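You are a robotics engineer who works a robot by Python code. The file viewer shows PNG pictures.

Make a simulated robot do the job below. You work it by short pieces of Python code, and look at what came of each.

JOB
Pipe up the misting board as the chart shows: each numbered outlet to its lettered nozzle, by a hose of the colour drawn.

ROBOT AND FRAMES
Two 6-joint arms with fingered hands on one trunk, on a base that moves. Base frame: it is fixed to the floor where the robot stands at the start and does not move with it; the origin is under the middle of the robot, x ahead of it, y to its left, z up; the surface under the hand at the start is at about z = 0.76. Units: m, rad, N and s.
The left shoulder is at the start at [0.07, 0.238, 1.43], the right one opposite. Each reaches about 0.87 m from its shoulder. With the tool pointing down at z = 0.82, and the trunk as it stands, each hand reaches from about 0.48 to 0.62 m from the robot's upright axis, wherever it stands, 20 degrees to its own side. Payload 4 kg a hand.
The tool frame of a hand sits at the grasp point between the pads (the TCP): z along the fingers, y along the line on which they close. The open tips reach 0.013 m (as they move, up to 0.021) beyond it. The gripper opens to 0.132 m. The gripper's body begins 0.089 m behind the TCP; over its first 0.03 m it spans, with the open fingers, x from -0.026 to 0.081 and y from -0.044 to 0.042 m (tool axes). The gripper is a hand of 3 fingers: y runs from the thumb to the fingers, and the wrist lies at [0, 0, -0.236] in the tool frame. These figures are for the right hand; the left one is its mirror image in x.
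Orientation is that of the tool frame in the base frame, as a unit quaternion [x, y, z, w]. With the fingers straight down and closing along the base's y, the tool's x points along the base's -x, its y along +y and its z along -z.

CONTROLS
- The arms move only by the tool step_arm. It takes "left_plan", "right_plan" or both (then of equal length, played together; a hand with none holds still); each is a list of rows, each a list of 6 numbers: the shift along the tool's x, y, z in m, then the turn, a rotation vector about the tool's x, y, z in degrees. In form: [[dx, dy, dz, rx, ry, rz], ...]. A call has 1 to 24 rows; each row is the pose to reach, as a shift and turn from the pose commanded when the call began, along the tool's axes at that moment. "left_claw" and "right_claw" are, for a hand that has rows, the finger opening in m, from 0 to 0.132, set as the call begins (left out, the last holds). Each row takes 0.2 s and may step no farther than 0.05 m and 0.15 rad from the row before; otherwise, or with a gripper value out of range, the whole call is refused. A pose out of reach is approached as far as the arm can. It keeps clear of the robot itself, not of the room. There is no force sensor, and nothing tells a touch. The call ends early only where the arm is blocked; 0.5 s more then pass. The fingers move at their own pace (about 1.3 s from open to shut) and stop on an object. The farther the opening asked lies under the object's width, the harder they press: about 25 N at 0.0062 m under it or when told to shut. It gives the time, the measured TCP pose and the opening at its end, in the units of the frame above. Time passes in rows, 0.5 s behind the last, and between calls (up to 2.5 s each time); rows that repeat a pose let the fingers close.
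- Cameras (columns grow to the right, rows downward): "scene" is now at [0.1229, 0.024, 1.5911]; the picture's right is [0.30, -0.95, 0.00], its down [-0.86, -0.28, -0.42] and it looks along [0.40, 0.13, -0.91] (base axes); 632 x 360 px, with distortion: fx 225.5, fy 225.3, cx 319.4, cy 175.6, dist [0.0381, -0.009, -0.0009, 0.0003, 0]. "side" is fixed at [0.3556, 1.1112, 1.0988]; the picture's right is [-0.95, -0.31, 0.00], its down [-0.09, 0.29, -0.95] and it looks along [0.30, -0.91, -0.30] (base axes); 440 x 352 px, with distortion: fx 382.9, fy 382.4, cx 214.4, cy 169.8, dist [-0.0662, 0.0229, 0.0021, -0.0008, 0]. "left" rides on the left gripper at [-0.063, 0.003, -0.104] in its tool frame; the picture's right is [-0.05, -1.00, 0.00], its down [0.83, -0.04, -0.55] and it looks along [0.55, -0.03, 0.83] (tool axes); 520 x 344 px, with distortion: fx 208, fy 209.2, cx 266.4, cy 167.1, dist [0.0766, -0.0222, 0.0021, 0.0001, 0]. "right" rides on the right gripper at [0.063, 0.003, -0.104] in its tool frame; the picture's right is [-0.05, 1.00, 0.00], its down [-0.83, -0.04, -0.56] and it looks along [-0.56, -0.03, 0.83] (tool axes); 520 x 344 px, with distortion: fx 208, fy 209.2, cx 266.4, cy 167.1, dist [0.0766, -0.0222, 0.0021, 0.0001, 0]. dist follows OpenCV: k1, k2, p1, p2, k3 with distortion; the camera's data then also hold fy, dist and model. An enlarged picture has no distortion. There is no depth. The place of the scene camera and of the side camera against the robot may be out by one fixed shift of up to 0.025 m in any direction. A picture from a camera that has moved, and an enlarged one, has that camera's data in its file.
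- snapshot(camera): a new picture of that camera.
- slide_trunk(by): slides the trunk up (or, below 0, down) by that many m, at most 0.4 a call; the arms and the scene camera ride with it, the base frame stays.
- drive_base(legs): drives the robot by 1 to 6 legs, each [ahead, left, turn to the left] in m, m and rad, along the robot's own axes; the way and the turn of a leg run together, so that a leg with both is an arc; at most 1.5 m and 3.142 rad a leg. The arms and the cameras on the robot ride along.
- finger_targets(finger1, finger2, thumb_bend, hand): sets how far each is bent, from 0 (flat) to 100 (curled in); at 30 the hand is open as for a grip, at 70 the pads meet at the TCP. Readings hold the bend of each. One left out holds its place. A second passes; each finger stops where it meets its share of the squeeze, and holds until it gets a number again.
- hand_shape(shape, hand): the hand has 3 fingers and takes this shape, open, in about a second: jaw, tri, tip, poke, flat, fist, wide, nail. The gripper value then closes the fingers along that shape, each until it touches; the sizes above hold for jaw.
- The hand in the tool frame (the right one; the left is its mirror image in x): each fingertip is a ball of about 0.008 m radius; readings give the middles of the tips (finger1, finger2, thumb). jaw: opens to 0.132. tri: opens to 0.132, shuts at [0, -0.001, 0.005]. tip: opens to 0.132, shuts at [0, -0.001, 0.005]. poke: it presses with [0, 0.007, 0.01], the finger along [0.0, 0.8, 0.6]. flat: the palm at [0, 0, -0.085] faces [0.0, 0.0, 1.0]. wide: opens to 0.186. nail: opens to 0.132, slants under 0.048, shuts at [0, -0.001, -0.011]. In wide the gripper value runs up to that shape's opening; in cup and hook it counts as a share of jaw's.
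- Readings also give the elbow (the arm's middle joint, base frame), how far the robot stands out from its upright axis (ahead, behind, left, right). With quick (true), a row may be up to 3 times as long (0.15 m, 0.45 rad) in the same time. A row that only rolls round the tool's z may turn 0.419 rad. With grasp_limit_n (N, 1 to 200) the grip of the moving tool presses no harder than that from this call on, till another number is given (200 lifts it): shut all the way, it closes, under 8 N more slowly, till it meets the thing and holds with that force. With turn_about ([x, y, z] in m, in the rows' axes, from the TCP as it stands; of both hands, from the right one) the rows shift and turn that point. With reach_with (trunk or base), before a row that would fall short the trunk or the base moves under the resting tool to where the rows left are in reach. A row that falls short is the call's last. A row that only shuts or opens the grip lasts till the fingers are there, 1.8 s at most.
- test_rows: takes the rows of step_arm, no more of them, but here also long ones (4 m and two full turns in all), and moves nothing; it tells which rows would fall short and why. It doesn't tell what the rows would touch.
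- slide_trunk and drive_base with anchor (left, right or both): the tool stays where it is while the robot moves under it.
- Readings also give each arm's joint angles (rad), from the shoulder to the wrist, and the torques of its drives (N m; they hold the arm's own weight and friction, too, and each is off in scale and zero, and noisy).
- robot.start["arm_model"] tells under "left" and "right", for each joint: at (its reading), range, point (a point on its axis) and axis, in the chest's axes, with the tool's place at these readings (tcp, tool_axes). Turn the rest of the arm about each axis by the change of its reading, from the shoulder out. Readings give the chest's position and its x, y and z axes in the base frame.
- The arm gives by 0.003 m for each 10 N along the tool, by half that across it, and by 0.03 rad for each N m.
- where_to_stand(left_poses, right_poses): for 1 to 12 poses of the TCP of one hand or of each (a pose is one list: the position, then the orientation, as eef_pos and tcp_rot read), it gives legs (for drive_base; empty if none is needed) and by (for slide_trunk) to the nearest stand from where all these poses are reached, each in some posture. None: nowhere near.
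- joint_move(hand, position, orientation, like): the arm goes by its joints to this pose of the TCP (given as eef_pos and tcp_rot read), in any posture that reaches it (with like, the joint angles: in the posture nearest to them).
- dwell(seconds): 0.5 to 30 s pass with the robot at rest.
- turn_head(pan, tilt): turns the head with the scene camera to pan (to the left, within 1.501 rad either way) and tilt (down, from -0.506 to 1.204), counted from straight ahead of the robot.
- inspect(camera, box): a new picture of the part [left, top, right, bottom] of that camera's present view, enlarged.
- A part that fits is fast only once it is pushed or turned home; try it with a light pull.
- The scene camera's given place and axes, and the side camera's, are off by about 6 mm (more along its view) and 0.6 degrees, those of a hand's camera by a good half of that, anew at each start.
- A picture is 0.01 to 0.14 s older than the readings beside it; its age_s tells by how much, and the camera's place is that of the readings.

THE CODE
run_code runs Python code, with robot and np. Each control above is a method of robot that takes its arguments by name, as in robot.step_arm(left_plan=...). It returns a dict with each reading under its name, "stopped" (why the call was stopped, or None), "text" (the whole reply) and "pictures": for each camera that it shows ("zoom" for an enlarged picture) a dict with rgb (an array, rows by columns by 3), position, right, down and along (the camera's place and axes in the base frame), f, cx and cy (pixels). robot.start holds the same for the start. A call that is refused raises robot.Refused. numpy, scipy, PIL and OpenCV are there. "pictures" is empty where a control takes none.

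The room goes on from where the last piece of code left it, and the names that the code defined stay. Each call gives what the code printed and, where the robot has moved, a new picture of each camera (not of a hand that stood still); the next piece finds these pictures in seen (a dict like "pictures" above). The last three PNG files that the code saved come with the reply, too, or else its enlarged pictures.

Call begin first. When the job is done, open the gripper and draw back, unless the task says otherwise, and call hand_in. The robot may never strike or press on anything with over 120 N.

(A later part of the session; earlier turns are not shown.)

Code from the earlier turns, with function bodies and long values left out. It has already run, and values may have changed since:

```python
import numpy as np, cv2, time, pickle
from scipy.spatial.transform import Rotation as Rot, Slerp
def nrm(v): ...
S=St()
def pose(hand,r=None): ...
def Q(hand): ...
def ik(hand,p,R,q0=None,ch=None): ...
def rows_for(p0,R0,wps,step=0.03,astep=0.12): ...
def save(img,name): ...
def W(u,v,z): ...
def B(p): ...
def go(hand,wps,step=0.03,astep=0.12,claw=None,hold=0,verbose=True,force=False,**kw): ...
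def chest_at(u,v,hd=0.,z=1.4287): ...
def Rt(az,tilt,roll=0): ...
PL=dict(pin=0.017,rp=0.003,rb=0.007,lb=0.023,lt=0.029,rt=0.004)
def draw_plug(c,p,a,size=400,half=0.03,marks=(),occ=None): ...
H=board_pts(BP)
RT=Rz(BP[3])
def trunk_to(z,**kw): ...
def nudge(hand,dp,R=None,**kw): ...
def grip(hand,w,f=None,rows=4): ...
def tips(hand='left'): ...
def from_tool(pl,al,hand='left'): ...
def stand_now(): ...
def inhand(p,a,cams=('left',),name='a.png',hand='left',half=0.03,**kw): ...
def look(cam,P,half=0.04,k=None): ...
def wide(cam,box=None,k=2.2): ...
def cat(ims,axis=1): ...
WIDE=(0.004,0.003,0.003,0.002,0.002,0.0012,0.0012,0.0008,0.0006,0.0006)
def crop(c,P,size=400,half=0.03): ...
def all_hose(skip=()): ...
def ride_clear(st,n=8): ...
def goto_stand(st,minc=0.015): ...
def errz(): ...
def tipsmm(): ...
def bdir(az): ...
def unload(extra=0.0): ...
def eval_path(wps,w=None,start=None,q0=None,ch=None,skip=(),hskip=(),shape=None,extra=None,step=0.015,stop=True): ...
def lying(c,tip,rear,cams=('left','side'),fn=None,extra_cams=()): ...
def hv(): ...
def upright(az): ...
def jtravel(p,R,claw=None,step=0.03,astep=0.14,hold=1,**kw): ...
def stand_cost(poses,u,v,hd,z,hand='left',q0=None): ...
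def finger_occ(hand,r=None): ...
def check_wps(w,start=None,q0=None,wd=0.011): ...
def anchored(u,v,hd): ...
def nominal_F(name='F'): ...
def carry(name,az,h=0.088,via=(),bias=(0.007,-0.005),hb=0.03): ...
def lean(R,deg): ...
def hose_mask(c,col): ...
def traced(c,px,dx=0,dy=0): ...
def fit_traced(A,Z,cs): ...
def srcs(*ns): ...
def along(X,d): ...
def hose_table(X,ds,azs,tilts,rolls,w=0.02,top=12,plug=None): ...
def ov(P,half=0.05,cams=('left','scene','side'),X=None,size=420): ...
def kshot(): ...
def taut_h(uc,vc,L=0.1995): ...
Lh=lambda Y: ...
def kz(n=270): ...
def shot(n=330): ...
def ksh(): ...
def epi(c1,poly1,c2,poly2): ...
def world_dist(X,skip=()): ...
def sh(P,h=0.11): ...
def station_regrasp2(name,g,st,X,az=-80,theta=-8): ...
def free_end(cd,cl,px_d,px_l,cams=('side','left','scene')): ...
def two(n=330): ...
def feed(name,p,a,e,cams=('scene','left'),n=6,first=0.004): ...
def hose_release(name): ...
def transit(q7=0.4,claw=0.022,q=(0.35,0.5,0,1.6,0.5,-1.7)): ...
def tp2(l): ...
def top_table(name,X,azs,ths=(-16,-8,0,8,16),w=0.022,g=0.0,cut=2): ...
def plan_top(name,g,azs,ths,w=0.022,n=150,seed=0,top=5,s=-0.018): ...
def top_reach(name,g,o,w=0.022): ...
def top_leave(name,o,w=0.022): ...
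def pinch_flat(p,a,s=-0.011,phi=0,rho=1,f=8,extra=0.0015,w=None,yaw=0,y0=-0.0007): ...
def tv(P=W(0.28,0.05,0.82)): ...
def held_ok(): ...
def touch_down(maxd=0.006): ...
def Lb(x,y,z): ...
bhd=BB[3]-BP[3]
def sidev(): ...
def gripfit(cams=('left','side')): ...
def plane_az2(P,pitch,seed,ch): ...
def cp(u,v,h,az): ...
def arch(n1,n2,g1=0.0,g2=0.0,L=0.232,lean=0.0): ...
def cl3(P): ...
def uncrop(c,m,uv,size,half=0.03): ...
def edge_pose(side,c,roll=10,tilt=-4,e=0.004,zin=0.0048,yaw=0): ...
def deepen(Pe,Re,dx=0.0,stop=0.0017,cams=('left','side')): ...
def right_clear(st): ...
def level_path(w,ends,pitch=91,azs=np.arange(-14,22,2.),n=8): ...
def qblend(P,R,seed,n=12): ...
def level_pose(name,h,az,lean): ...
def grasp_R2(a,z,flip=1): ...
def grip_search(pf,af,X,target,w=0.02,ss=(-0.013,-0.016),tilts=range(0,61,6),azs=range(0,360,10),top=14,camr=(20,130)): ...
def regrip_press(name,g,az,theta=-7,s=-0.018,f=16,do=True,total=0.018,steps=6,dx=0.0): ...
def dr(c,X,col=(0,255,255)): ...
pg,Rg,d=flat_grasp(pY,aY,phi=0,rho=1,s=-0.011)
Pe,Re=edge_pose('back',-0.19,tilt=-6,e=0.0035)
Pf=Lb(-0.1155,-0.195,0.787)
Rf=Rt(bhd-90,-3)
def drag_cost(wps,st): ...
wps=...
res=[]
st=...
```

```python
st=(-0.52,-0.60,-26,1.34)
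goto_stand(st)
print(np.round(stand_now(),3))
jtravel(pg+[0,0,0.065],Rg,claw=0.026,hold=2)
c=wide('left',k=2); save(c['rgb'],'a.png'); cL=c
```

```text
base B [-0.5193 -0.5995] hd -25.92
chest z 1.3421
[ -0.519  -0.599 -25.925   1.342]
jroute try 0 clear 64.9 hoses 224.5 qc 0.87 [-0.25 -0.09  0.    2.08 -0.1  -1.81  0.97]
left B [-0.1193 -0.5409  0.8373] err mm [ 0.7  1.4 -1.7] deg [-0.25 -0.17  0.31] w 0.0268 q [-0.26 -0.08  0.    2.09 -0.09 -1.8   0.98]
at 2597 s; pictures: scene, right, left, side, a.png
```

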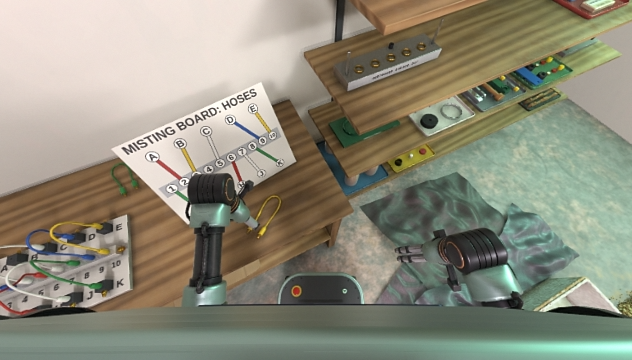

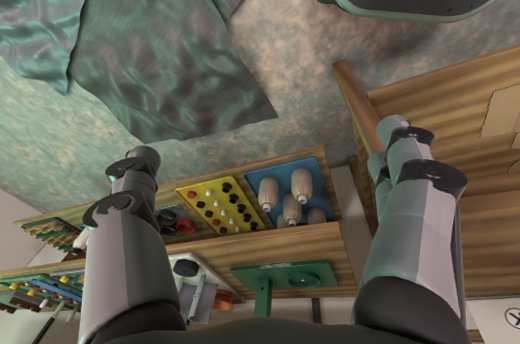

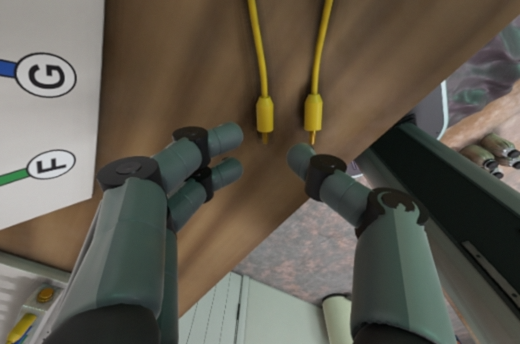

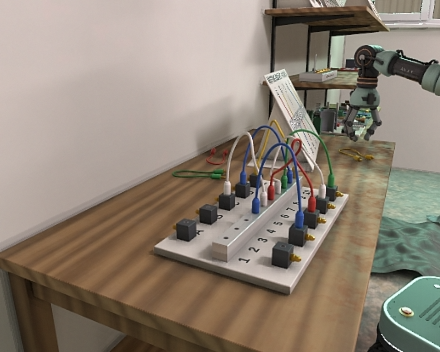

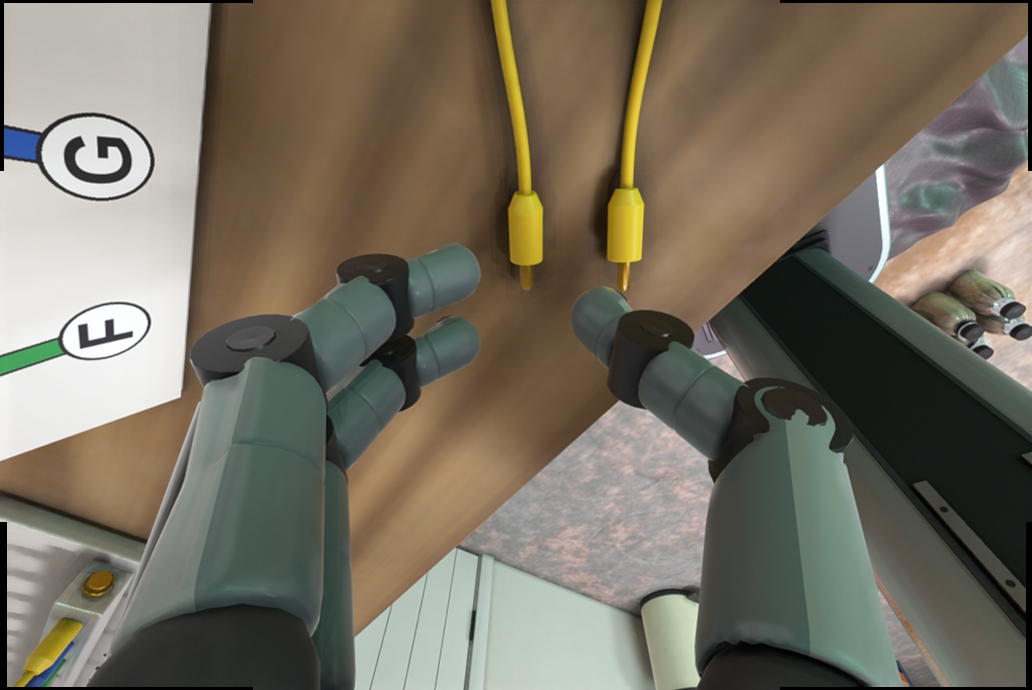

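```python
p,a,im=lying(cL,(527,289),(525,191),cams=('left',))
print(B(p),a@RT)
p,a,ims=pinch_flat(p,a,w=0.02)
save(cat([im]+ims),'a.png')
```

```text
score 3.45 plug B [-0.1252 -0.5318  0.7668] axis [-0.595  0.803 -0.018] inl [(61, 68)] shift []
[-0.1252 -0.5318  0.7668] [-0.5952  0.8034 -0.0176]
tips z [0.7701 0.7701 0.7709] lag 1.6 grip point in tool [-1.  -0.   7.3] a [ 1.   -0.   -0.01] [(61, 68)]
tips z [0.7712 0.7712 0.7722] lag 2.7 grip point in tool [ 1.2 -0.6  7.8] a [ 1.   -0.   -0.02] [(61, 68)]
tips z [0.7709 0.7708 0.7717] lag 2.3 grip point in tool [-0.2 -1.   7.7] a [ 1.   -0.   -0.01] [(61, 68)]
z [0.7754 0.7738] lag 2.2
grip 0.0108 [68.0, 69.0, 65.0] [[-12.1, 10.8, 5.4], [11.1, 10.2, 5.7], [-0.2, -15.9, 3.9]]
held: grip point [ 0.2 -2.8  7.3] a [ 1.   -0.02 -0.03] tips z [0.7687 0.7683 0.7698] [(37, 51)]
at 2608 s; pictures: scene, left, side, a.png
```

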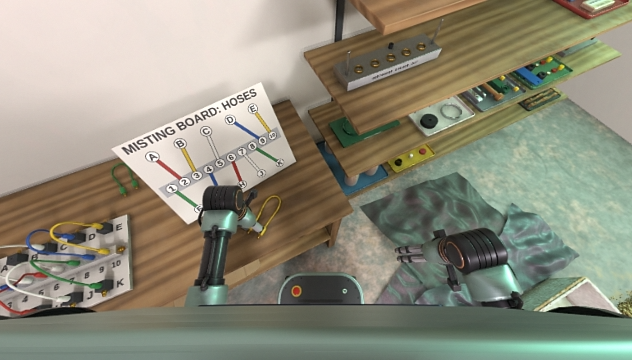

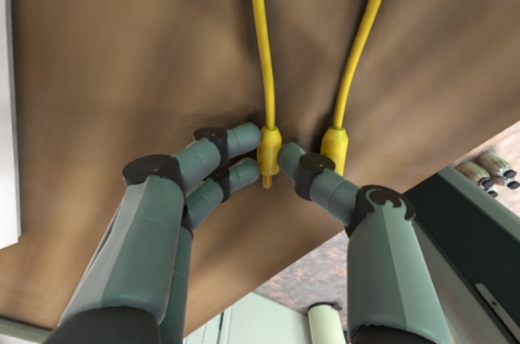

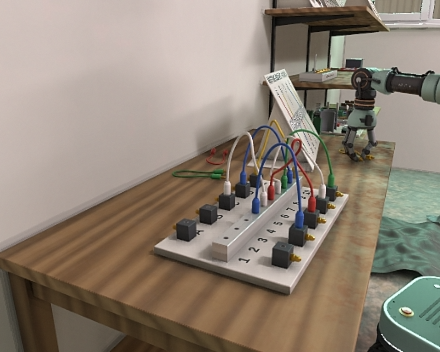

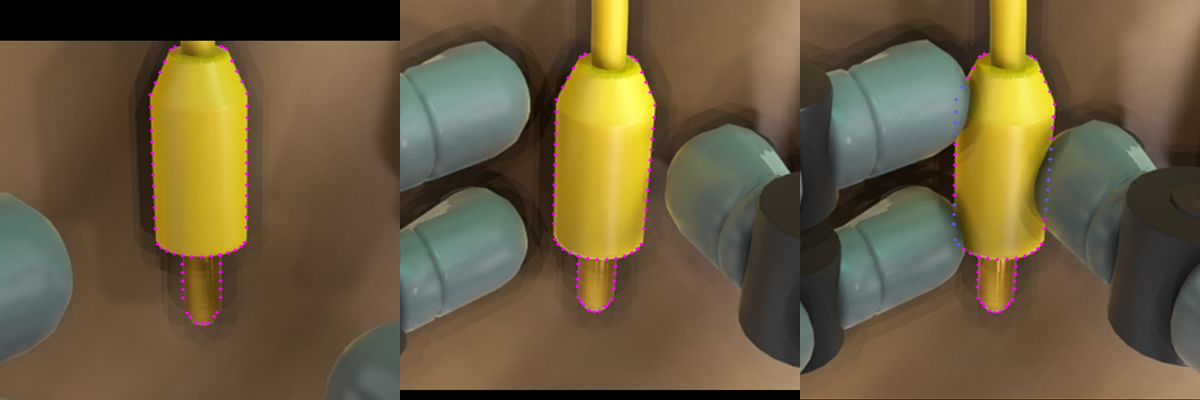

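```python
unload(); p0,R0=S.cmd['left']
w=[(p0+[0,0,0.008],R0),(W(-0.14,-0.43,0.785),Rt(-66,0)),(W(-0.10,-0.30,0.785),Rt(-90,0))]
check_wps(w)
go('left',w,step=0.02,astep=0.08,verbose=False); i1=gripfit(('left',))
save(i1,'a.png')
```

```text
clear 7.6 hoses 127.8 qc 0.0 [-0.68  0.99  0.    1.87  0.83 -1.08  0.74]
t 2611.4 w 0.0102 mid [ 0.3 -2.4  7.7] a [ 1.    -0.019 -0.024] [(48, 50)]
at 2613 s; pictures: scene, left, side, a.png
```

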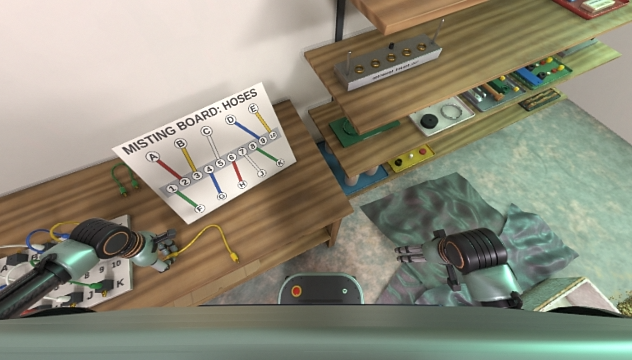

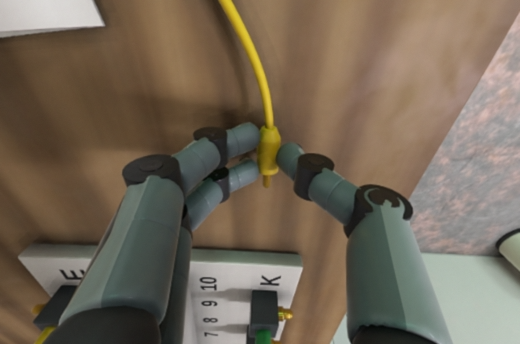

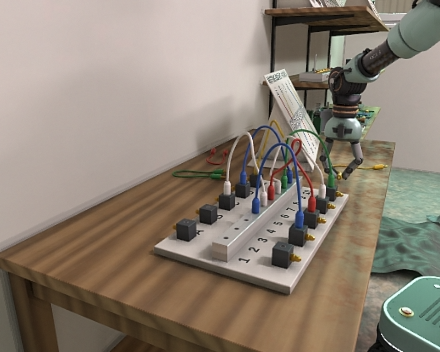

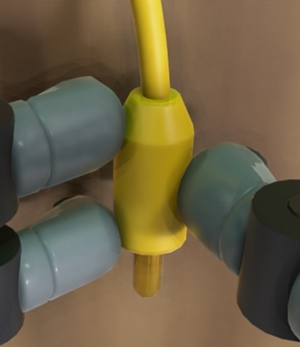

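```python
w=[(W(-0.165,-0.215,0.785),Rt(-92,0)),(W(-0.12,-0.228,0.787),Rt(-112,0)),(W(0.04,-0.222,0.79),Rt(-112,-2))]
r=check_wps(w)
if r['qc']<5 and r['c']>0.004:
    go('left',w,step=0.02,astep=0.08,verbose=False); i1=gripfit(('left',)); save(i1,'a.png')
```

```text
clear 10.5 hoses 33.2 qc 51.4 [-0.22  0.93  0.    1.35  0.95 -1.22 -0.11]
at 2613 s; pictures: none, as the robot has not moved
```

```python
def qpath(w,step=0.025):
    q=Q('left')
    for p,R in rows_for(*S.cmd['left'],w,step,0.12):
        q2,e,m=ik('left',p,R,q,None); print(np.round(B(p),3),np.round(q2,2),round(e,4),round(np.abs(q2-q).max(),2)); q=q2
qpath(w)
```

```text
[-0.113 -0.283  0.785] [-0.8   1.11  0.    1.89  0.87 -0.95  0.8 ] 0.0 0.11
[-0.126 -0.266  0.785] [-0.92  1.22  0.    1.9   0.9  -0.81  0.87] 0.0 0.14
[-0.139 -0.249  0.785] [-1.08  1.38  0.    1.9   0.9  -0.64  0.99] 0.0 0.18
[-0.152 -0.232  0.785] [-1.15  1.43  0.    1.88  0.88 -0.57  1.04] 0.0059 0.08
[-0.165 -0.215  0.785] [-1.15  1.38  0.    1.86  0.89 -0.58  0.97] 0.0147 0.07
[-0.15  -0.219  0.786] [-1.15  1.43  0.    1.85  0.93 -0.56  0.86] 0.0099 0.11
[-0.135 -0.224  0.786] [-1.15  1.48  0.    1.84  0.97 -0.53  0.74] 0.0052 0.12
[-0.12  -0.228  0.787] [-1.15  1.52  0.    1.83  1.02 -0.5   0.62] 0.0005 0.12
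[-0.097 -0.227  0.787] [-0.96  1.36  0.    1.78  1.09 -0.68  0.4 ] 0.0 0.23
[-0.074 -0.226  0.788] [-0.82  1.26  0.    1.72  1.1  -0.81  0.27] 0.0 0.14
[-0.051 -0.225  0.788] [-0.69  1.18  0.    1.66  1.09 -0.92  0.18] 0.0 0.13
[-0.029 -0.225  0.789] [-0.57  1.11  0.    1.59  1.07 -1.01  0.1 ] 0.0 0.12
[-0.006 -0.224  0.789] [-0.45  1.04  0.    1.52  1.04 -1.09  0.03] 0.0 0.12
[ 0.017 -0.223  0.79 ] [-0.34  0.99  0.    1.44  1.   -1.16 -0.04] 0.0 0.12
[ 0.04  -0.222  0.79 ] [-0.22  0.93  0.    1.35  0.95 -1.22 -0.11] 0.0 0.12
at 2613 s; pictures: none, as the robot has not moved
```

```python
st2=(-0.52,-0.51,-26,1.342)
wps=[(W(-0.155,-0.215,0.785),Rt(-92,0)),(W(-0.12,-0.228,0.787),Rt(-112,0)),(W(0.04,-0.222,0.79),Rt(-112,-2)),(Pe+[0,0,0.012],Re),(Pe,Re)]
print(drag_cost(wps,st2))
w=[(W(-0.155,-0.305,0.785),Rt(-92,0))]; r=check_wps(w)
if r['qc']<5:
    go('left',w,step=0.02,verbose=False); print(ride_clear(st2)); goto_stand(st2,minc=0.008); print(B(pose('left')[0])); i1=gripfit(('left',)); save(i1,'a.png')
```

```text
(0.0, array([-0.89,  0.66,  0.  ,  0.91,  0.54, -1.56,  0.01]), array([ 0.31,  1.07,  0.  ,  2.  ,  0.81, -0.95,  0.88]), np.float64(0.3))
clear 10.5 hoses 133.2 qc 0.0 [-0.87  1.05  0.    2.01  0.73 -0.98  0.88]
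[np.float64(0.01350096590073169), np.float64(0.06321658194986636)]
base B [-0.5183 -0.5095] hd -25.92
[-0.154  -0.2136  0.785 ]
t 2616.2 w 0.0092 mid [ 0.2 -2.5  7.9] a [ 1.    -0.022  0.007] [(39, 50)]
at 2616 s; pictures: scene, right, left, side, a.png
```

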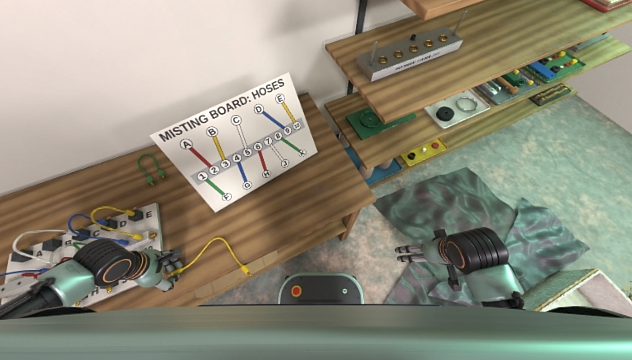

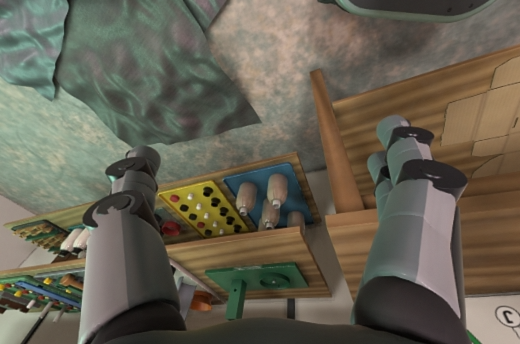

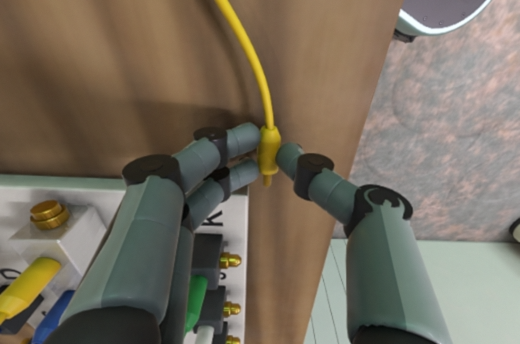

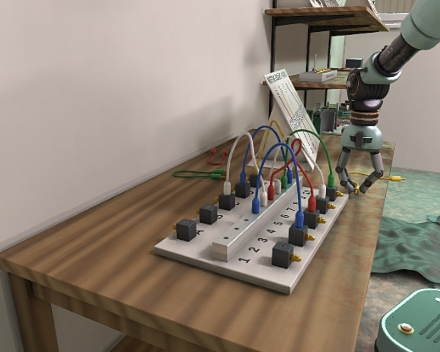

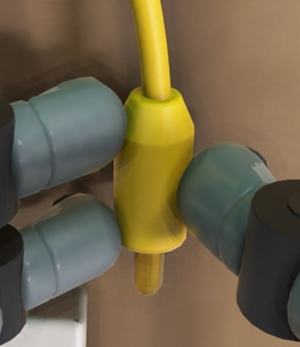

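```python
w=[(W(-0.12,-0.226,0.787),Rt(-105,0)),(W(0.05,-0.222,0.792),Rt(-105,-2)),(Pe+[0,0,0.012]+W(0,-0.03,0)-W(0,0,0),Re),(Pe+[0,0,0.008],Re)]
r=check_wps(w)
if r['qc']<5 and r['c']>0.003:
    go('left',w,step=0.022,astep=0.08,hold=1,verbose=False); i1=gripfit(('left',))
    save(cat([i1,crop(look('side',Pe,0.03),Pe,347,0.03),crop(look('scene',Pe,0.03),Pe,347,0.03)]),'a.png')
```

```text
clear 6.8 hoses 25.6 qc 0.0 [ 0.31  0.66  0.    0.96  0.53 -1.57  0.04]
t 2620.8 w 0.0092 mid [ 1.4 -2.5  9.4] a [ 0.998 -0.04  -0.053] [(37, 48)]
at 2621 s; pictures: scene, left, side, a.png
```

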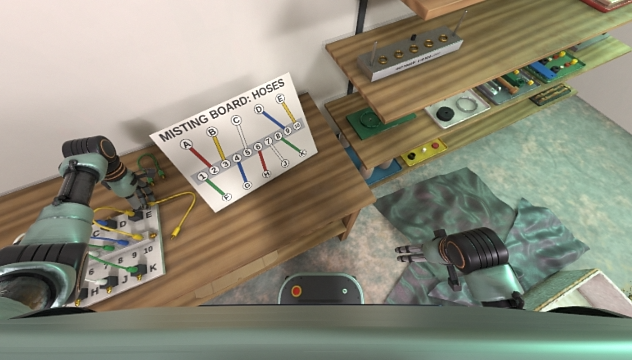

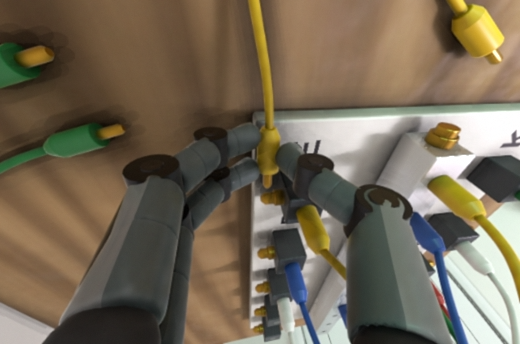

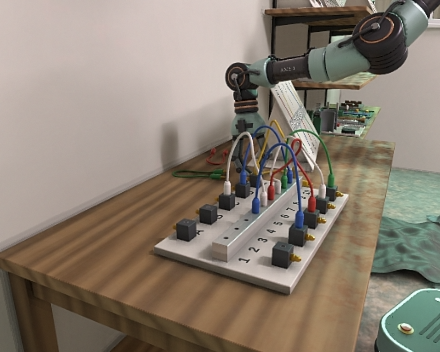

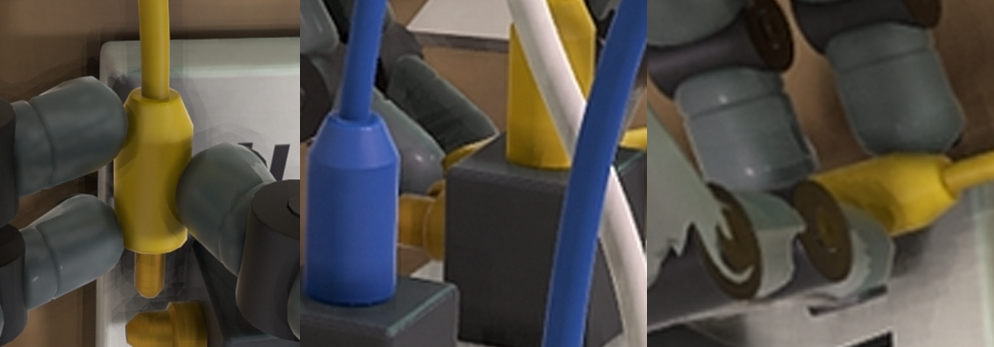

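```python
c=look('left',Pe,0.03); E=np.array([Lb(0.119,y,0.7755) for y in np.linspace(-0.205,-0.15,12)]+[Lb(x,-0.205,0.7755) for x in np.linspace(0.08,0.119,9)])
save(dr(c,E,(255,0,255)),'a.png'); print((pose('left')[0]-Pe)@RT*1000)
```

```text
[-0.515   0.7778  8.7593]
at 2621 s; pictures: a.png
```

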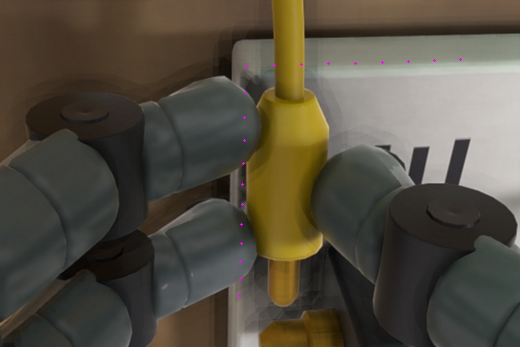

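```python
Pe,Re=edge_pose('back',-0.19,tilt=-6,e=0.0022)
p,a=deepen(Pe,Re,dx=-0.0003,cams=('left','scene'))
```

```text
[0.1523 0.5136 0.4593] 1.8
grip 0.0173 [65.0, 65.0, 64.0] [[-12.1, 15.6, 4.0], [10.8, 15.2, 5.1], [-0.4, -18.3, 4.0]]
above goal 2.9 lag 0.8
above goal -0.4 lag -1.3
grip 0.0095 [67.0, 68.0, 67.0] [[-12.1, 12.1, 5.6], [12.5, 11.6, 4.8], [-0.7, -13.6, 3.9]]
plug B [ 0.0964 -0.1618  0.7884] axis [0.048 0.985 0.167] inl [(36, 49), (12, 21)] shift [[-0.2, -0.4]]
tool p [15.5 -1.4  6.7] a [ 0.9979 -0.0261 -0.0588] theta 93.4 z at x=0: 7.6
tips s [-27.8  -3.2 -15.7] r [13.1 13.1 13.1]
mid [ 4.5 -1.2  7.4] 0.0095 [[-12.1, 12.1, 5.6], [12.5, 11.6, 4.8], [-0.7, -13.6, 3.9]]
at 2632 s; pictures: scene, left, side, a.png
```

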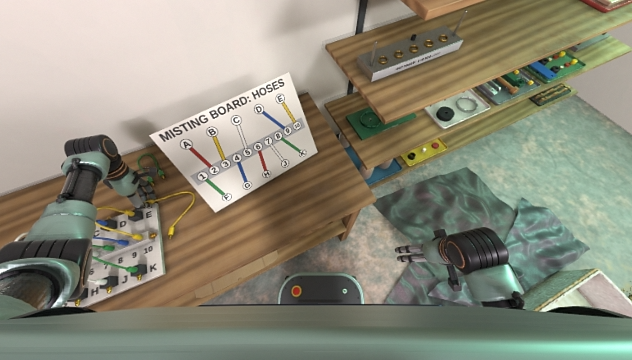

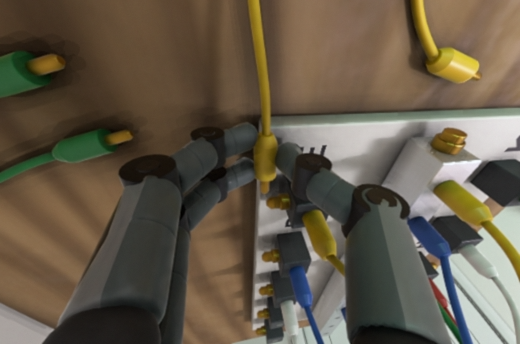

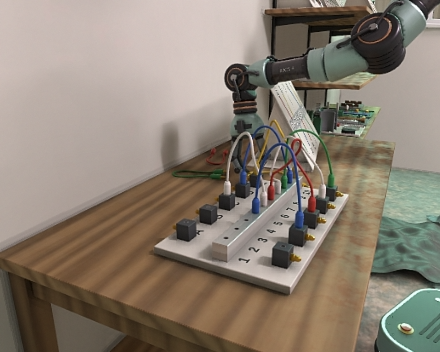

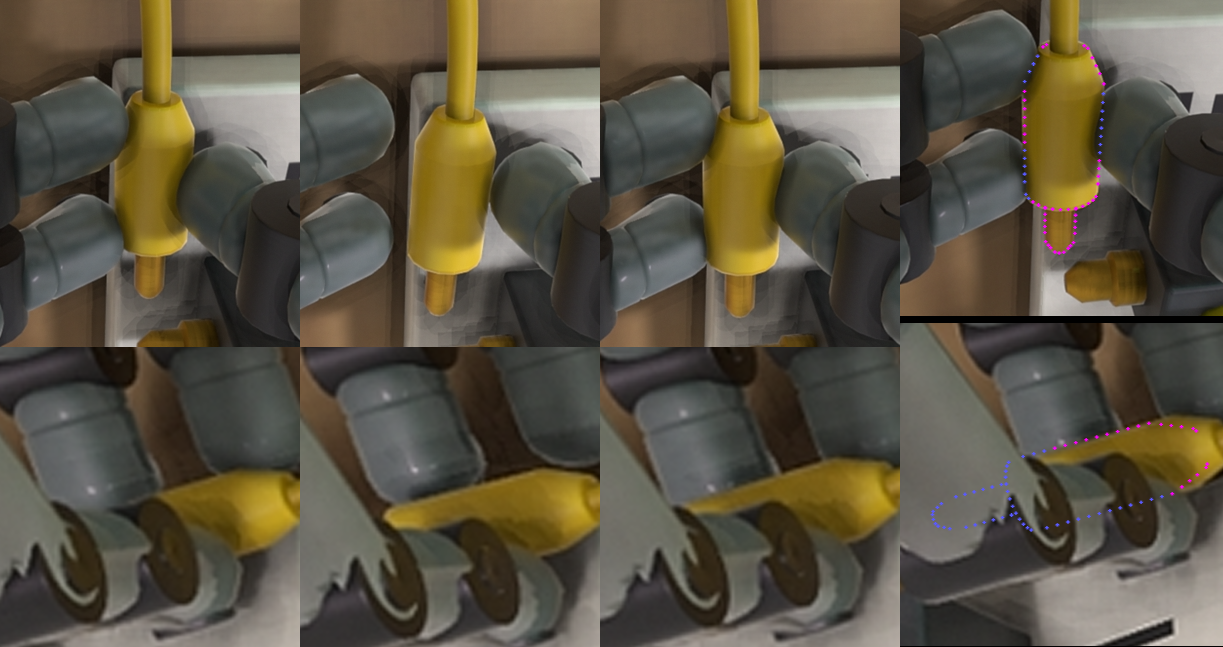

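```python
def deepen2(Pe,Re,dx=0.0,zmin=-0.003,cams=('left','scene'),rest=0.002):
    go('left',(S.cmd['left'][0]+(Pe+[0,0,rest]-pose('left')[0]),Re),step=0.002,hold=3,verbose=False); print((pose('left')[0]-Pe)@RT*1000,round(errz()*1000,1))
    P=Pe-[0,0,0.003]; v=lambda: cat([hv(),crop(look(cams[1],P,0.025),P,300,0.025)],0); hs=[v()]
    grip('left',0.0165,rows=5)
    if dx: nudge('left',Re[:,0]*dx*[1,1,0],step=0.002,hold=1,verbose=False)
    for k in range(5):
        dz=pose('left')[0][2]-Pe[2]; print('above goal',round(dz*1000,1),'lag',round(errz()*1000,1),'tips z',B(tips('left'))[:,2])
        if dz<zmin or errz()>0.0035: break
        nudge('left',[0,0,-0.0013],step=0.0015,hold=2,verbose=False)
    hs.append(v()); grip('left',0,f=8,rows=7); hs.append(v()); print((pose('left')[0]-Pe)@RT*1000,round(errz()*1000,1))
    unload(); nudge('left',np.array([0,0,0.005])+Re[:,1]*[1,1,0]*0.003,step=0.003,hold=1,verbose=False)
    S.al=nrm(np.array([1.,0,0.0])); S.pl=np.array([0,-0.0015,0.0045])+S.al*0.011
    p,a=from_tool(S.pl,S.al); p,a=inhand(p,a,cams=cams,rngs=WIDE,name=None); print('mid',np.round((S.pl-S.al*0.011)*1000,1),S.r['left_width'],tipsmm())
    save(cat([cat(hs),cat([draw_plug(c_,p,a,323,occ=finger_occ('left')) for c_ in S.fc],0)]),'a.png'); return p,a
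print((pose('left')[0]-Pe)@RT*1000)
p,a=deepen2(Pe,Re,dx=0.003,zmin=-0.002,rest=0.001)
```

```text
[ 1.8089 -2.5825  6.1593]
[0.0959 0.2024 2.4593] 1.7
grip 0.0164 [65.0, 65.0, 65.0] [[-12.3, 16.6, 5.3], [12.0, 16.4, 5.8], [0.3, -17.8, 3.5]]
above goal 0.9 lag 0.1 tips z [0.7785 0.7805 0.7875]
above goal 1.2 lag 1.7 tips z [0.7788 0.7808 0.7878]
above goal 0.2 lag 2.0 tips z [0.7778 0.7798 0.7865]
above goal 0.6 lag 3.7 tips z [0.7781 0.7802 0.7864]
grip 0.0079 [68.0, 68.0, 67.0] [[-11.8, 11.2, 5.1], [12.2, 10.5, 5.0], [0.0, -15.9, 4.5]]
[-1.744   2.464   0.9593] 4.1
plug B [ 0.0978 -0.16    0.7905] axis [0.076 0.979 0.191] inl [(45, 53), (12, 28)] shift [[-0.2, -0.4]]
tool p [11.7 -1.5  4. ] a [ 0.9959 -0.0014 -0.0908] theta 95.2 z at x=0: 5.1
tips s [-23.6   0.5 -11.5] r [13.6 13.5 12.1]
mid [ 0.7 -1.4  5. ] 0.0074 [[-11.9, 12.1, 4.8], [12.3, 12.0, 5.5], [0.2, -13.5, 5.2]]
at 2642 s; pictures: scene, left, side, a.png
```

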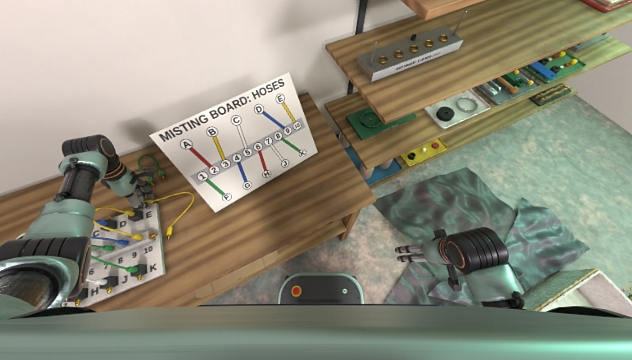

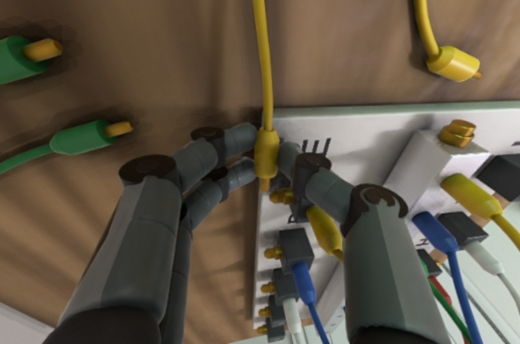

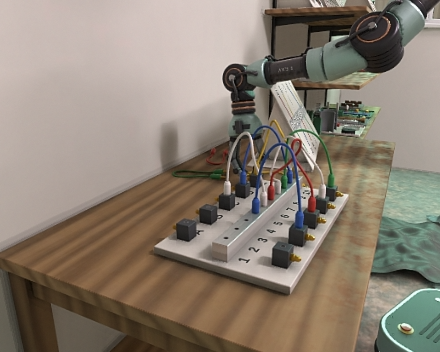

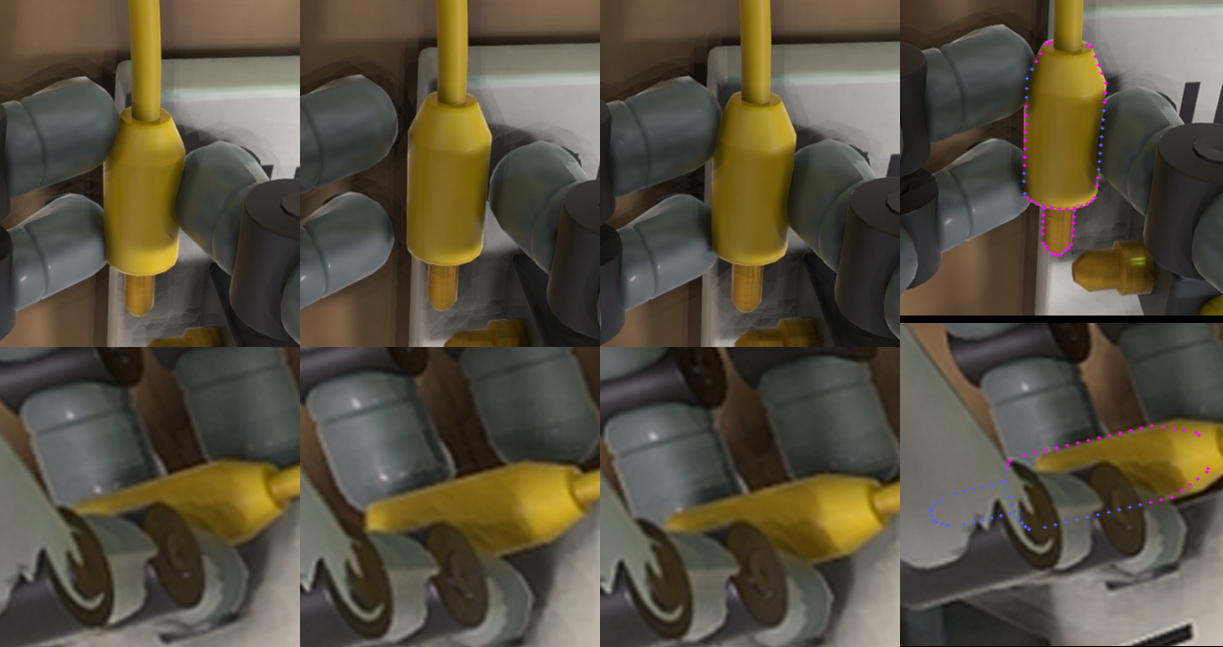

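```python
p0,R0=S.cmd['left']; print(B(p0))
P1=W(0.085,-0.205,0.803)
stL=(-0.53,-0.45,0,1.24)
for s_ in[(-0.52,-0.51,-26,1.24),(-0.53,-0.45,-26,1.24),(-0.53,-0.45,-13,1.24),stL]:
    c_,q_=stand_cost([(P1,R0)],*s_); print(s_,round(c_,2),np.round(q_[0],2),round(right_clear(s_),3))
ch=chest_at(*stL); q0=q_[0]
for mids,end in [([(W(0.07,-0.225,0.85),Rt(-75,20)),(W(0.05,-0.235,0.91),Rt(-45,45))],W(0.05,-0.24,0.97)),([(W(0.06,-0.225,0.85),Rt(-70,15)),(W(0.03,-0.235,0.91),Rt(-35,40))],W(0.03,-0.24,0.96))]:
    r=eval_path(mids,w=0.011,start=(P1,R0),q0=q0,ch=ch,stop=False); print(r['c'],r['hc'],r['qc'],np.round(r['q'],2))
    for az in(-14,-8,-2,4,10):
        q1,e,m=ik('left',end,Rt(az,91),[r['q'][0]-0.2,r['q'][1],0,1.6,0,0.1,1.6],ch); print('  ',az,np.round(q1,2),round(e,4),round(clearance(end,Rt(az,91),0.011)[0],3),round(hose_clear(end,Rt(az,91),all_hose(),0.011),3))
```

```text
[ 0.1005 -0.1719  0.7929]
(-0.52, -0.51, -26, 1.24) 0.0 [ 0.2   0.82  0.    1.39  0.74 -1.84  0.26] 0.144
(-0.53, -0.45, -26, 1.24) 0.64 [ 0.31  0.65  0.    1.38  0.57 -1.93  0.27] 0.154
(-0.53, -0.45, -13, 1.24) 0.7 [ 0.61  0.26  0.    1.13  0.12 -1.94  0.03] 0.093
(-0.53, -0.45, 0, 1.24) 0.49 [ 0.87 -0.03  0.    0.71 -0.13 -1.76 -0.04] 0.03
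0.0166935727365952 0.007672089071882484 0 [ 0.22  0.37  0.    1.84  0.88 -1.4   0.97]
   -14 [-0.21  0.14  0.    2.01  0.87 -0.27  0.86] 0.0 0.049 0.041
   -8 [-0.22  0.03  0.    2.03  0.56 -0.25  1.06] 0.0 0.047 0.046
   -2 [-0.23 -0.09  0.    2.03  0.26 -0.22  1.24] 0.0 0.044 0.051
   4 [-0.23 -0.21  0.    2.02 -0.09 -0.19  1.46] 0.0 0.042 0.057
   10 [-0.23 -0.32  0.    2.   -0.57 -0.17  1.82] 0.0 0.039 0.062
0.014982974473300704 0.01726929069846581 0 [ 0.17  0.3   0.    1.99  0.65 -1.5   1.18]
   -14 [-0.28  0.14  0.    1.94 -1.29  0.2   3.  ] 0.021 0.055 0.047
   -8 [-0.29  0.03  0.    2.05  0.66 -0.21  0.96] 0.0 0.051 0.053
   -2 [-0.3  -0.09  0.    2.06  0.35 -0.19  1.14] 0.0 0.048 0.058
   4 [-0.3  -0.21  0.    2.05 -0.01 -0.15  1.38] 0.0 0.045 0.063
   10 [-0.3  -0.33  0.    2.03 -0.58 -0.12  1.83] 0.0 0.043 0.066
at 2642 s; pictures: none, as the robot has not moved
```

```python
go('left',[(p0+[0,0,0.008],R0),(P1,R0)],step=0.01,verbose=False)
trunk_to(1.24,anchor='left')
anchored(-0.53,-0.48,-3)
i1=gripfit(('left',)); save(i1,'a.png')
mids=[(W(0.06,-0.225,0.85),Rt(-70,15)),(W(0.035,-0.235,0.91),Rt(-35,40))]
w=level_path(mids,[W(0.04,-0.24,0.965),W(0.04,-0.225,0.965)],azs=np.arange(-14,10,1.)); r=check_wps(w)
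```

```text
chest z 1.2399
None [-0.526 -0.477 -3.35   1.241] [ 0.086  -0.2098  0.8013] [ 0.8   0.08  0.    0.85 -0.06 -1.82 -0.07]
t 2650.6 w 0.0089 mid [ 0.5 -1.7  4.4] a [ 0.994 -0.011 -0.113] [(50, 55)]
mid q [ 0.1   0.58  0.    1.98  0.85 -1.34  1.29] end az -9.0 [-0.32  0.3   0.    2.06 -0.04 -0.14  1.9 ] [ 0.04  -0.24   0.965]
clear 11.2 hoses 10.0 qc 0.5 [-0.32  0.3   0.    2.06 -0.04 -0.14  1.9 ]
at 2651 s; pictures: scene, right, left, side, a.png
```

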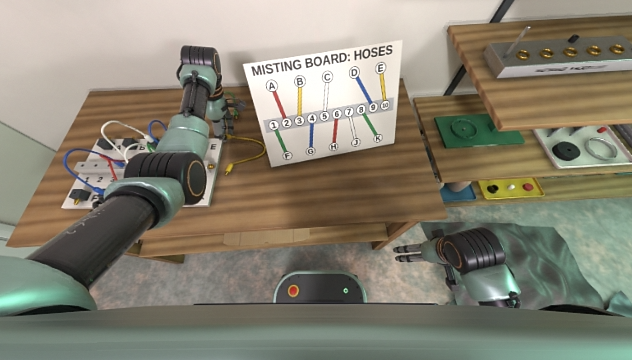

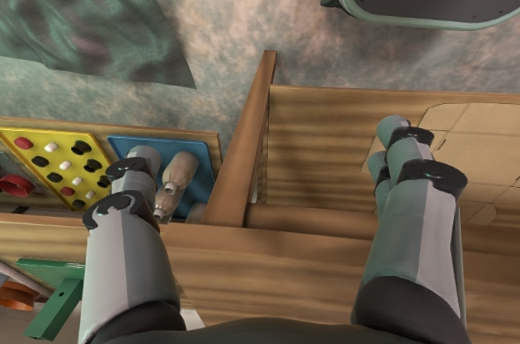

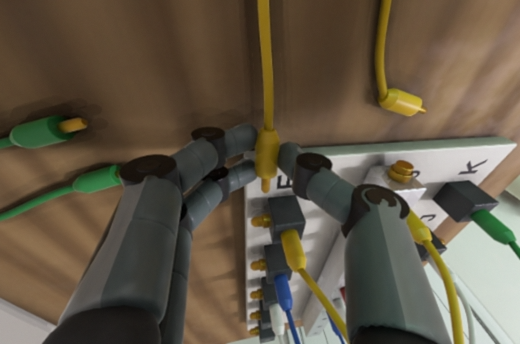

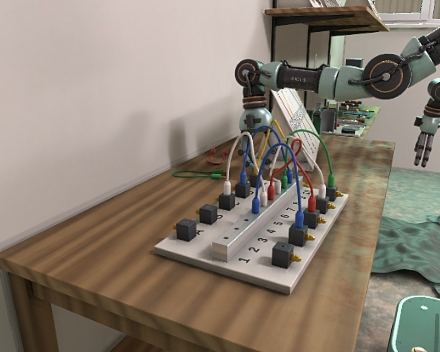

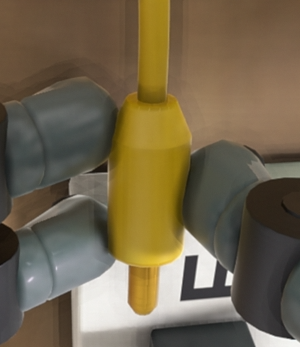

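```python
go('left',w,step=0.02,astep=0.11,hold=2,verbose=False); i1=gripfit(('left',)); P=pose('left')[0]
save(cat([i1,crop(look('side',P,0.16),P,347,0.16),crop(look('scene',P,0.16),P,347,0.16)]),'a.png')
```

```text
t 2658.0 w 0.0076 mid [ 0.1 -1.7  3.9] a [ 0.996 -0.003 -0.085] [(43, 54)]
at 2659 s; pictures: scene, left, side, a.png
```

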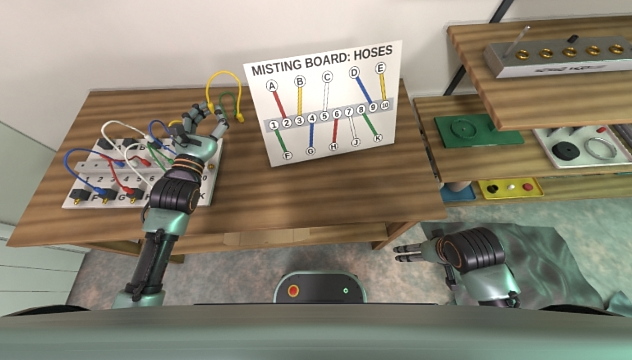

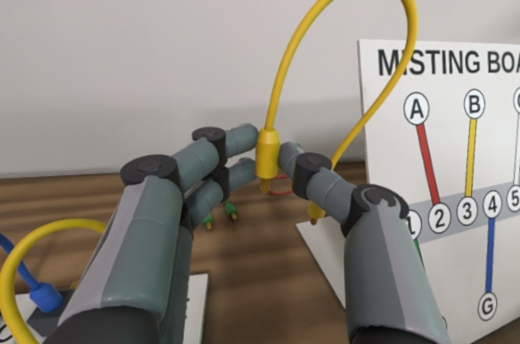

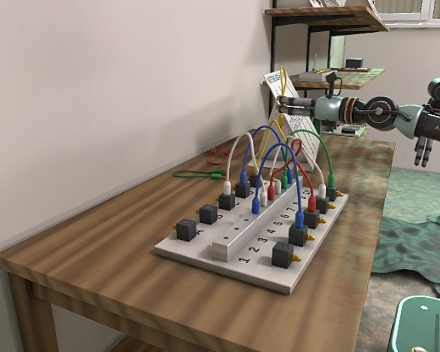

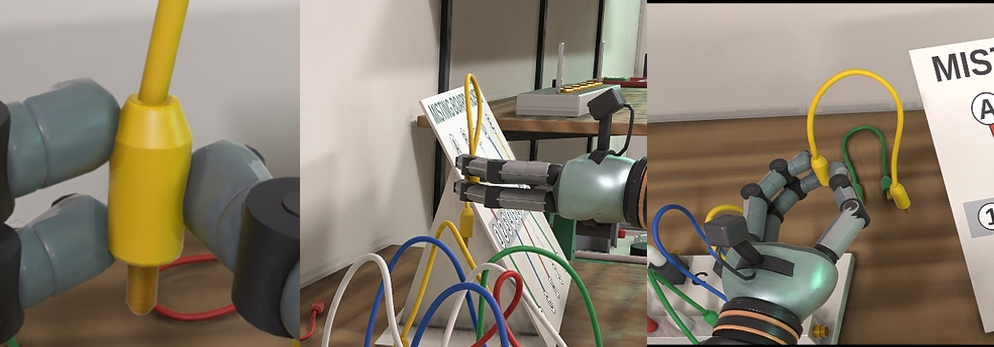

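```python
stF=(-0.60,-0.045,0,1.39)
print(ride_clear(stF)); goto_stand(stF); P=pose('left')[0]; print(B(P),np.round(Q('left'),2)); i1=gripfit(('left',))
save(cat([i1,crop(look('side',P,0.16),P,347,0.16),crop(look('scene',P,0.16),P,347,0.16)]),'a.png')
```

```text
[np.float64(0.08233240085551291), np.float64(0.13798096728603834)]
chest z 1.3868
base B [-0.5995 -0.0534] hd -0.2
[-0.0473  0.2211  1.1148] [-0.31  0.3   0.    2.07  0.01 -0.15  1.84]
t 2665.3 w 0.0075 mid [ 0.1 -1.7  3.8] a [ 0.996  0.001 -0.088] [(49, 53)]
at 2666 s; pictures: scene, right, left, side, a.png
```

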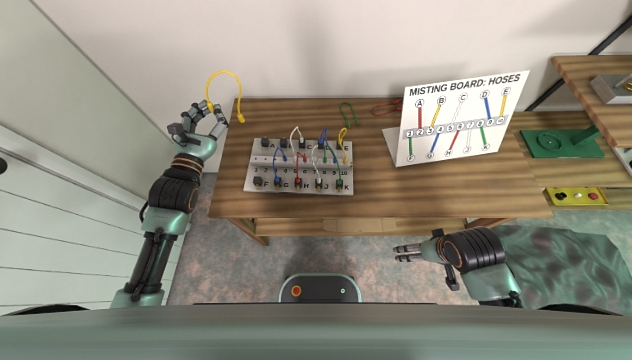

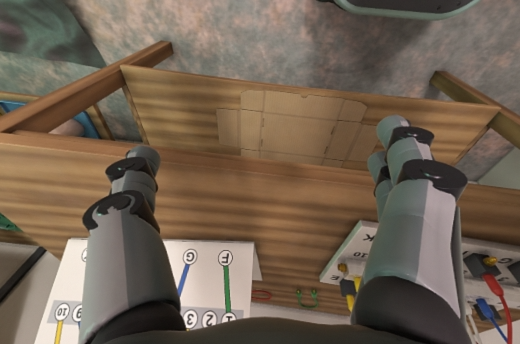

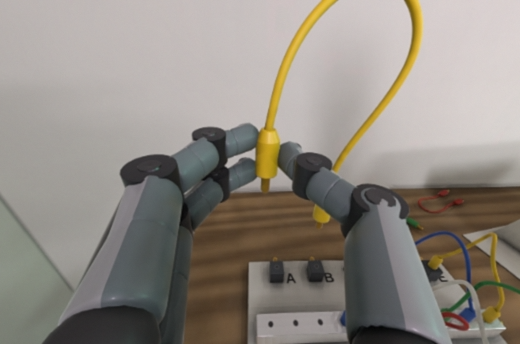

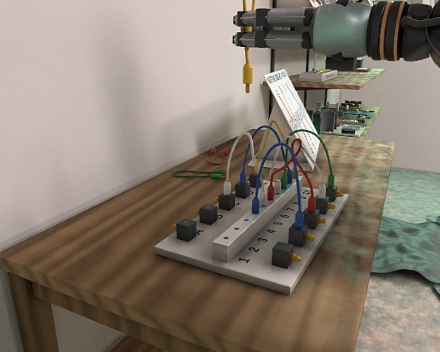

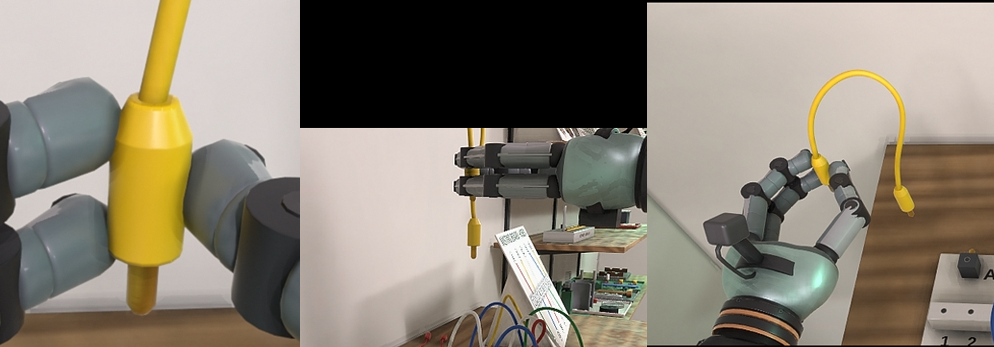

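```python
p,a=from_tool(S.pl,S.al); p,a=inhand(p,a,cams=('left','side','scene'),rngs=WIDE,name='a.png')
def level_at(name,h,az,lean=0.0):
    at=nrm(-bdir(az)*lean+[0,0,-1]); R0=Rt(az,85); a_=R0@S.al; ax=np.cross(a_,at); s=np.linalg.norm(ax)
    R=Rot.from_rotvec(ax/s*np.arcsin(s)).as_matrix()@R0
    return H[name]+[0,0,h]-R@(S.pl+S.al*PL['pin']),R
print(PL)
for name in('B','A','F'):
  for lean in(0,0.06):
    row=[]
    for az in range(-140,-40,10):
        P_,R_=level_at(name,0.0065-PL['pin'],az,lean)
        row.append((az,round(clearance(P_,R_,0.009)[0]*1000,1),round(clearance(P_,R_,0.024)[0]*1000,1),round(hose_clear(P_,R_,all_hose(),0.024)*1000)))
    print(name,lean,row)
```

```text
plug B [-0.0448  0.2192  1.1042] axis [-0.058  0.008 -0.998] inl [(50, 54), (14, 14), (39, 41)] shift [[-0.5, 0.1], [-0.3, -0.1]]
tool p [10.7 -1.7  2.4] a [ 0.9967 -0.0006 -0.0807] theta 94.6 z at x=0: 3.3
tips s [-22.4   0.9 -10.5] r [12.4 13.2 13.7]
{'pin': 0.014, 'rp': 0.00296, 'rb': 0.00692, 'lb': 0.022, 'lt': 0.028, 'rt': 0.00405, 'ch': 0.0024, 'rtip': 0.0015}
B 0 [(-140, np.float64(-14.0), np.float64(-14.0), 49), (-130, np.float64(-14.0), np.float64(-14.0), 51), (-120, np.float64(-14.0), np.float64(-14.0), 55), (-110, np.float64(-14.0), np.float64(-14.0), 59), (-100, np.float64(-14.0), np.float64(-14.0), 62), (-90, np.float64(-14.0), np.float64(-14.0), 58), (-80, np.float64(-14.0), np.float64(-14.0), 50), (-70, np.float64(-18.8), np.float64(-18.8), 40), (-60, np.float64(-22.6), np.float64(-22.6), 29), (-50, np.float64(-29.1), np.float64(-29.1), 21)]
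B 0.06 [(-140, np.float64(-3.4), np.float64(-0.7), 47), (-130, np.float64(-2.8), np.float64(-1.8), 49), (-120, np.float64(-2.8), np.float64(-1.2), 53), (-110, np.float64(-2.8), np.float64(0.2), 56), (-100, np.float64(-2.8), np.float64(-0.8), 60), (-90, np.float64(-2.7), np.float64(-0.4), 57), (-80, np.float64(-6.2), np.float64(-5.8), 49), (-70, np.float64(-12.5), np.float64(-12.5), 38), (-60, np.float64(-14.7), np.float64(-14.7), 28), (-50, np.float64(-22.1), np.float64(-22.1), 20)]
A 0 [(-140, np.float64(-14.0), np.float64(-14.0), 117), (-130, np.float64(-14.0), np.float64(-14.0), 117), (-120, np.float64(-11.9), np.float64(-11.9), 113), (-110, np.float64(-3.8), np.float64(-3.8), 110), (-100, np.float64(-2.6), np.float64(1.5), 107), (-90, np.float64(-2.6), np.float64(2.0), 105), (-80, np.float64(-2.5), np.float64(2.0), 103), (-70, np.float64(-3.1), np.float64(-3.1), 102), (-60, np.float64(-11.3), np.float64(-11.3), 97), (-50, np.float64(-14.0), np.float64(-14.0), 87)]
A 0.06 [(-140, np.float64(-3.4), np.float64(-0.7), 115), (-130, np.float64(-2.8), np.float64(-1.8), 115), (-120, np.float64(-2.8), np.float64(-1.2), 112), (-110, np.float64(-2.8), np.float64(0.2), 108), (-100, np.float64(-2.8), np.float64(1.3), 106), (-90, np.float64(-2.7), np.float64(2.0), 104), (-80, np.float64(-2.7), np.float64(2.1), 102), (-70, np.float64(-2.7), np.float64(1.6), 102), (-60, np.float64(-3.2), np.float64(0.6), 96), (-50, np.float64(-3.4), np.float64(-0.7), 86)]
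F 0 [(-140, np.float64(-14.0), np.float64(-14.0), 50), (-130, np.float64(-14.0), np.float64(-14.0), 53), (-120, np.float64(-8.8), np.float64(-8.8), 56), (-110, np.float64(-2.7), np.float64(0.5), 60), (-100, np.float64(-2.6), np.float64(1.5), 64), (-90, np.float64(-2.6), np.float64(2.0), 67), (-80, np.float64(-2.5), np.float64(2.0), 63), (-70, np.float64(-2.7), np.float64(1.5), 60), (-60, np.float64(-8.0), np.float64(-8.0), 56), (-50, np.float64(-12.3), np.float64(-12.3), 54)]
F 0.06 [(-140, np.float64(-8.7), np.float64(-8.7), 48), (-130, np.float64(-8.1), np.float64(-8.1), 51), (-120, np.float64(-2.8), np.float64(-2.5), 54), (-110, np.float64(-2.8), np.float64(0.2), 57), (-100, np.float64(-2.8), np.float64(1.3), 61), (-90, np.float64(-2.7), np.float64(2.0), 65), (-80, np.float64(-2.7), np.float64(2.1), 62), (-70, np.float64(-2.7), np.float64(1.6), 58), (-60, np.float64(-3.2), np.float64(0.6), 55), (-50, np.float64(-3.4), np.float64(-0.7), 52)]
at 2666 s; pictures: a.png
```

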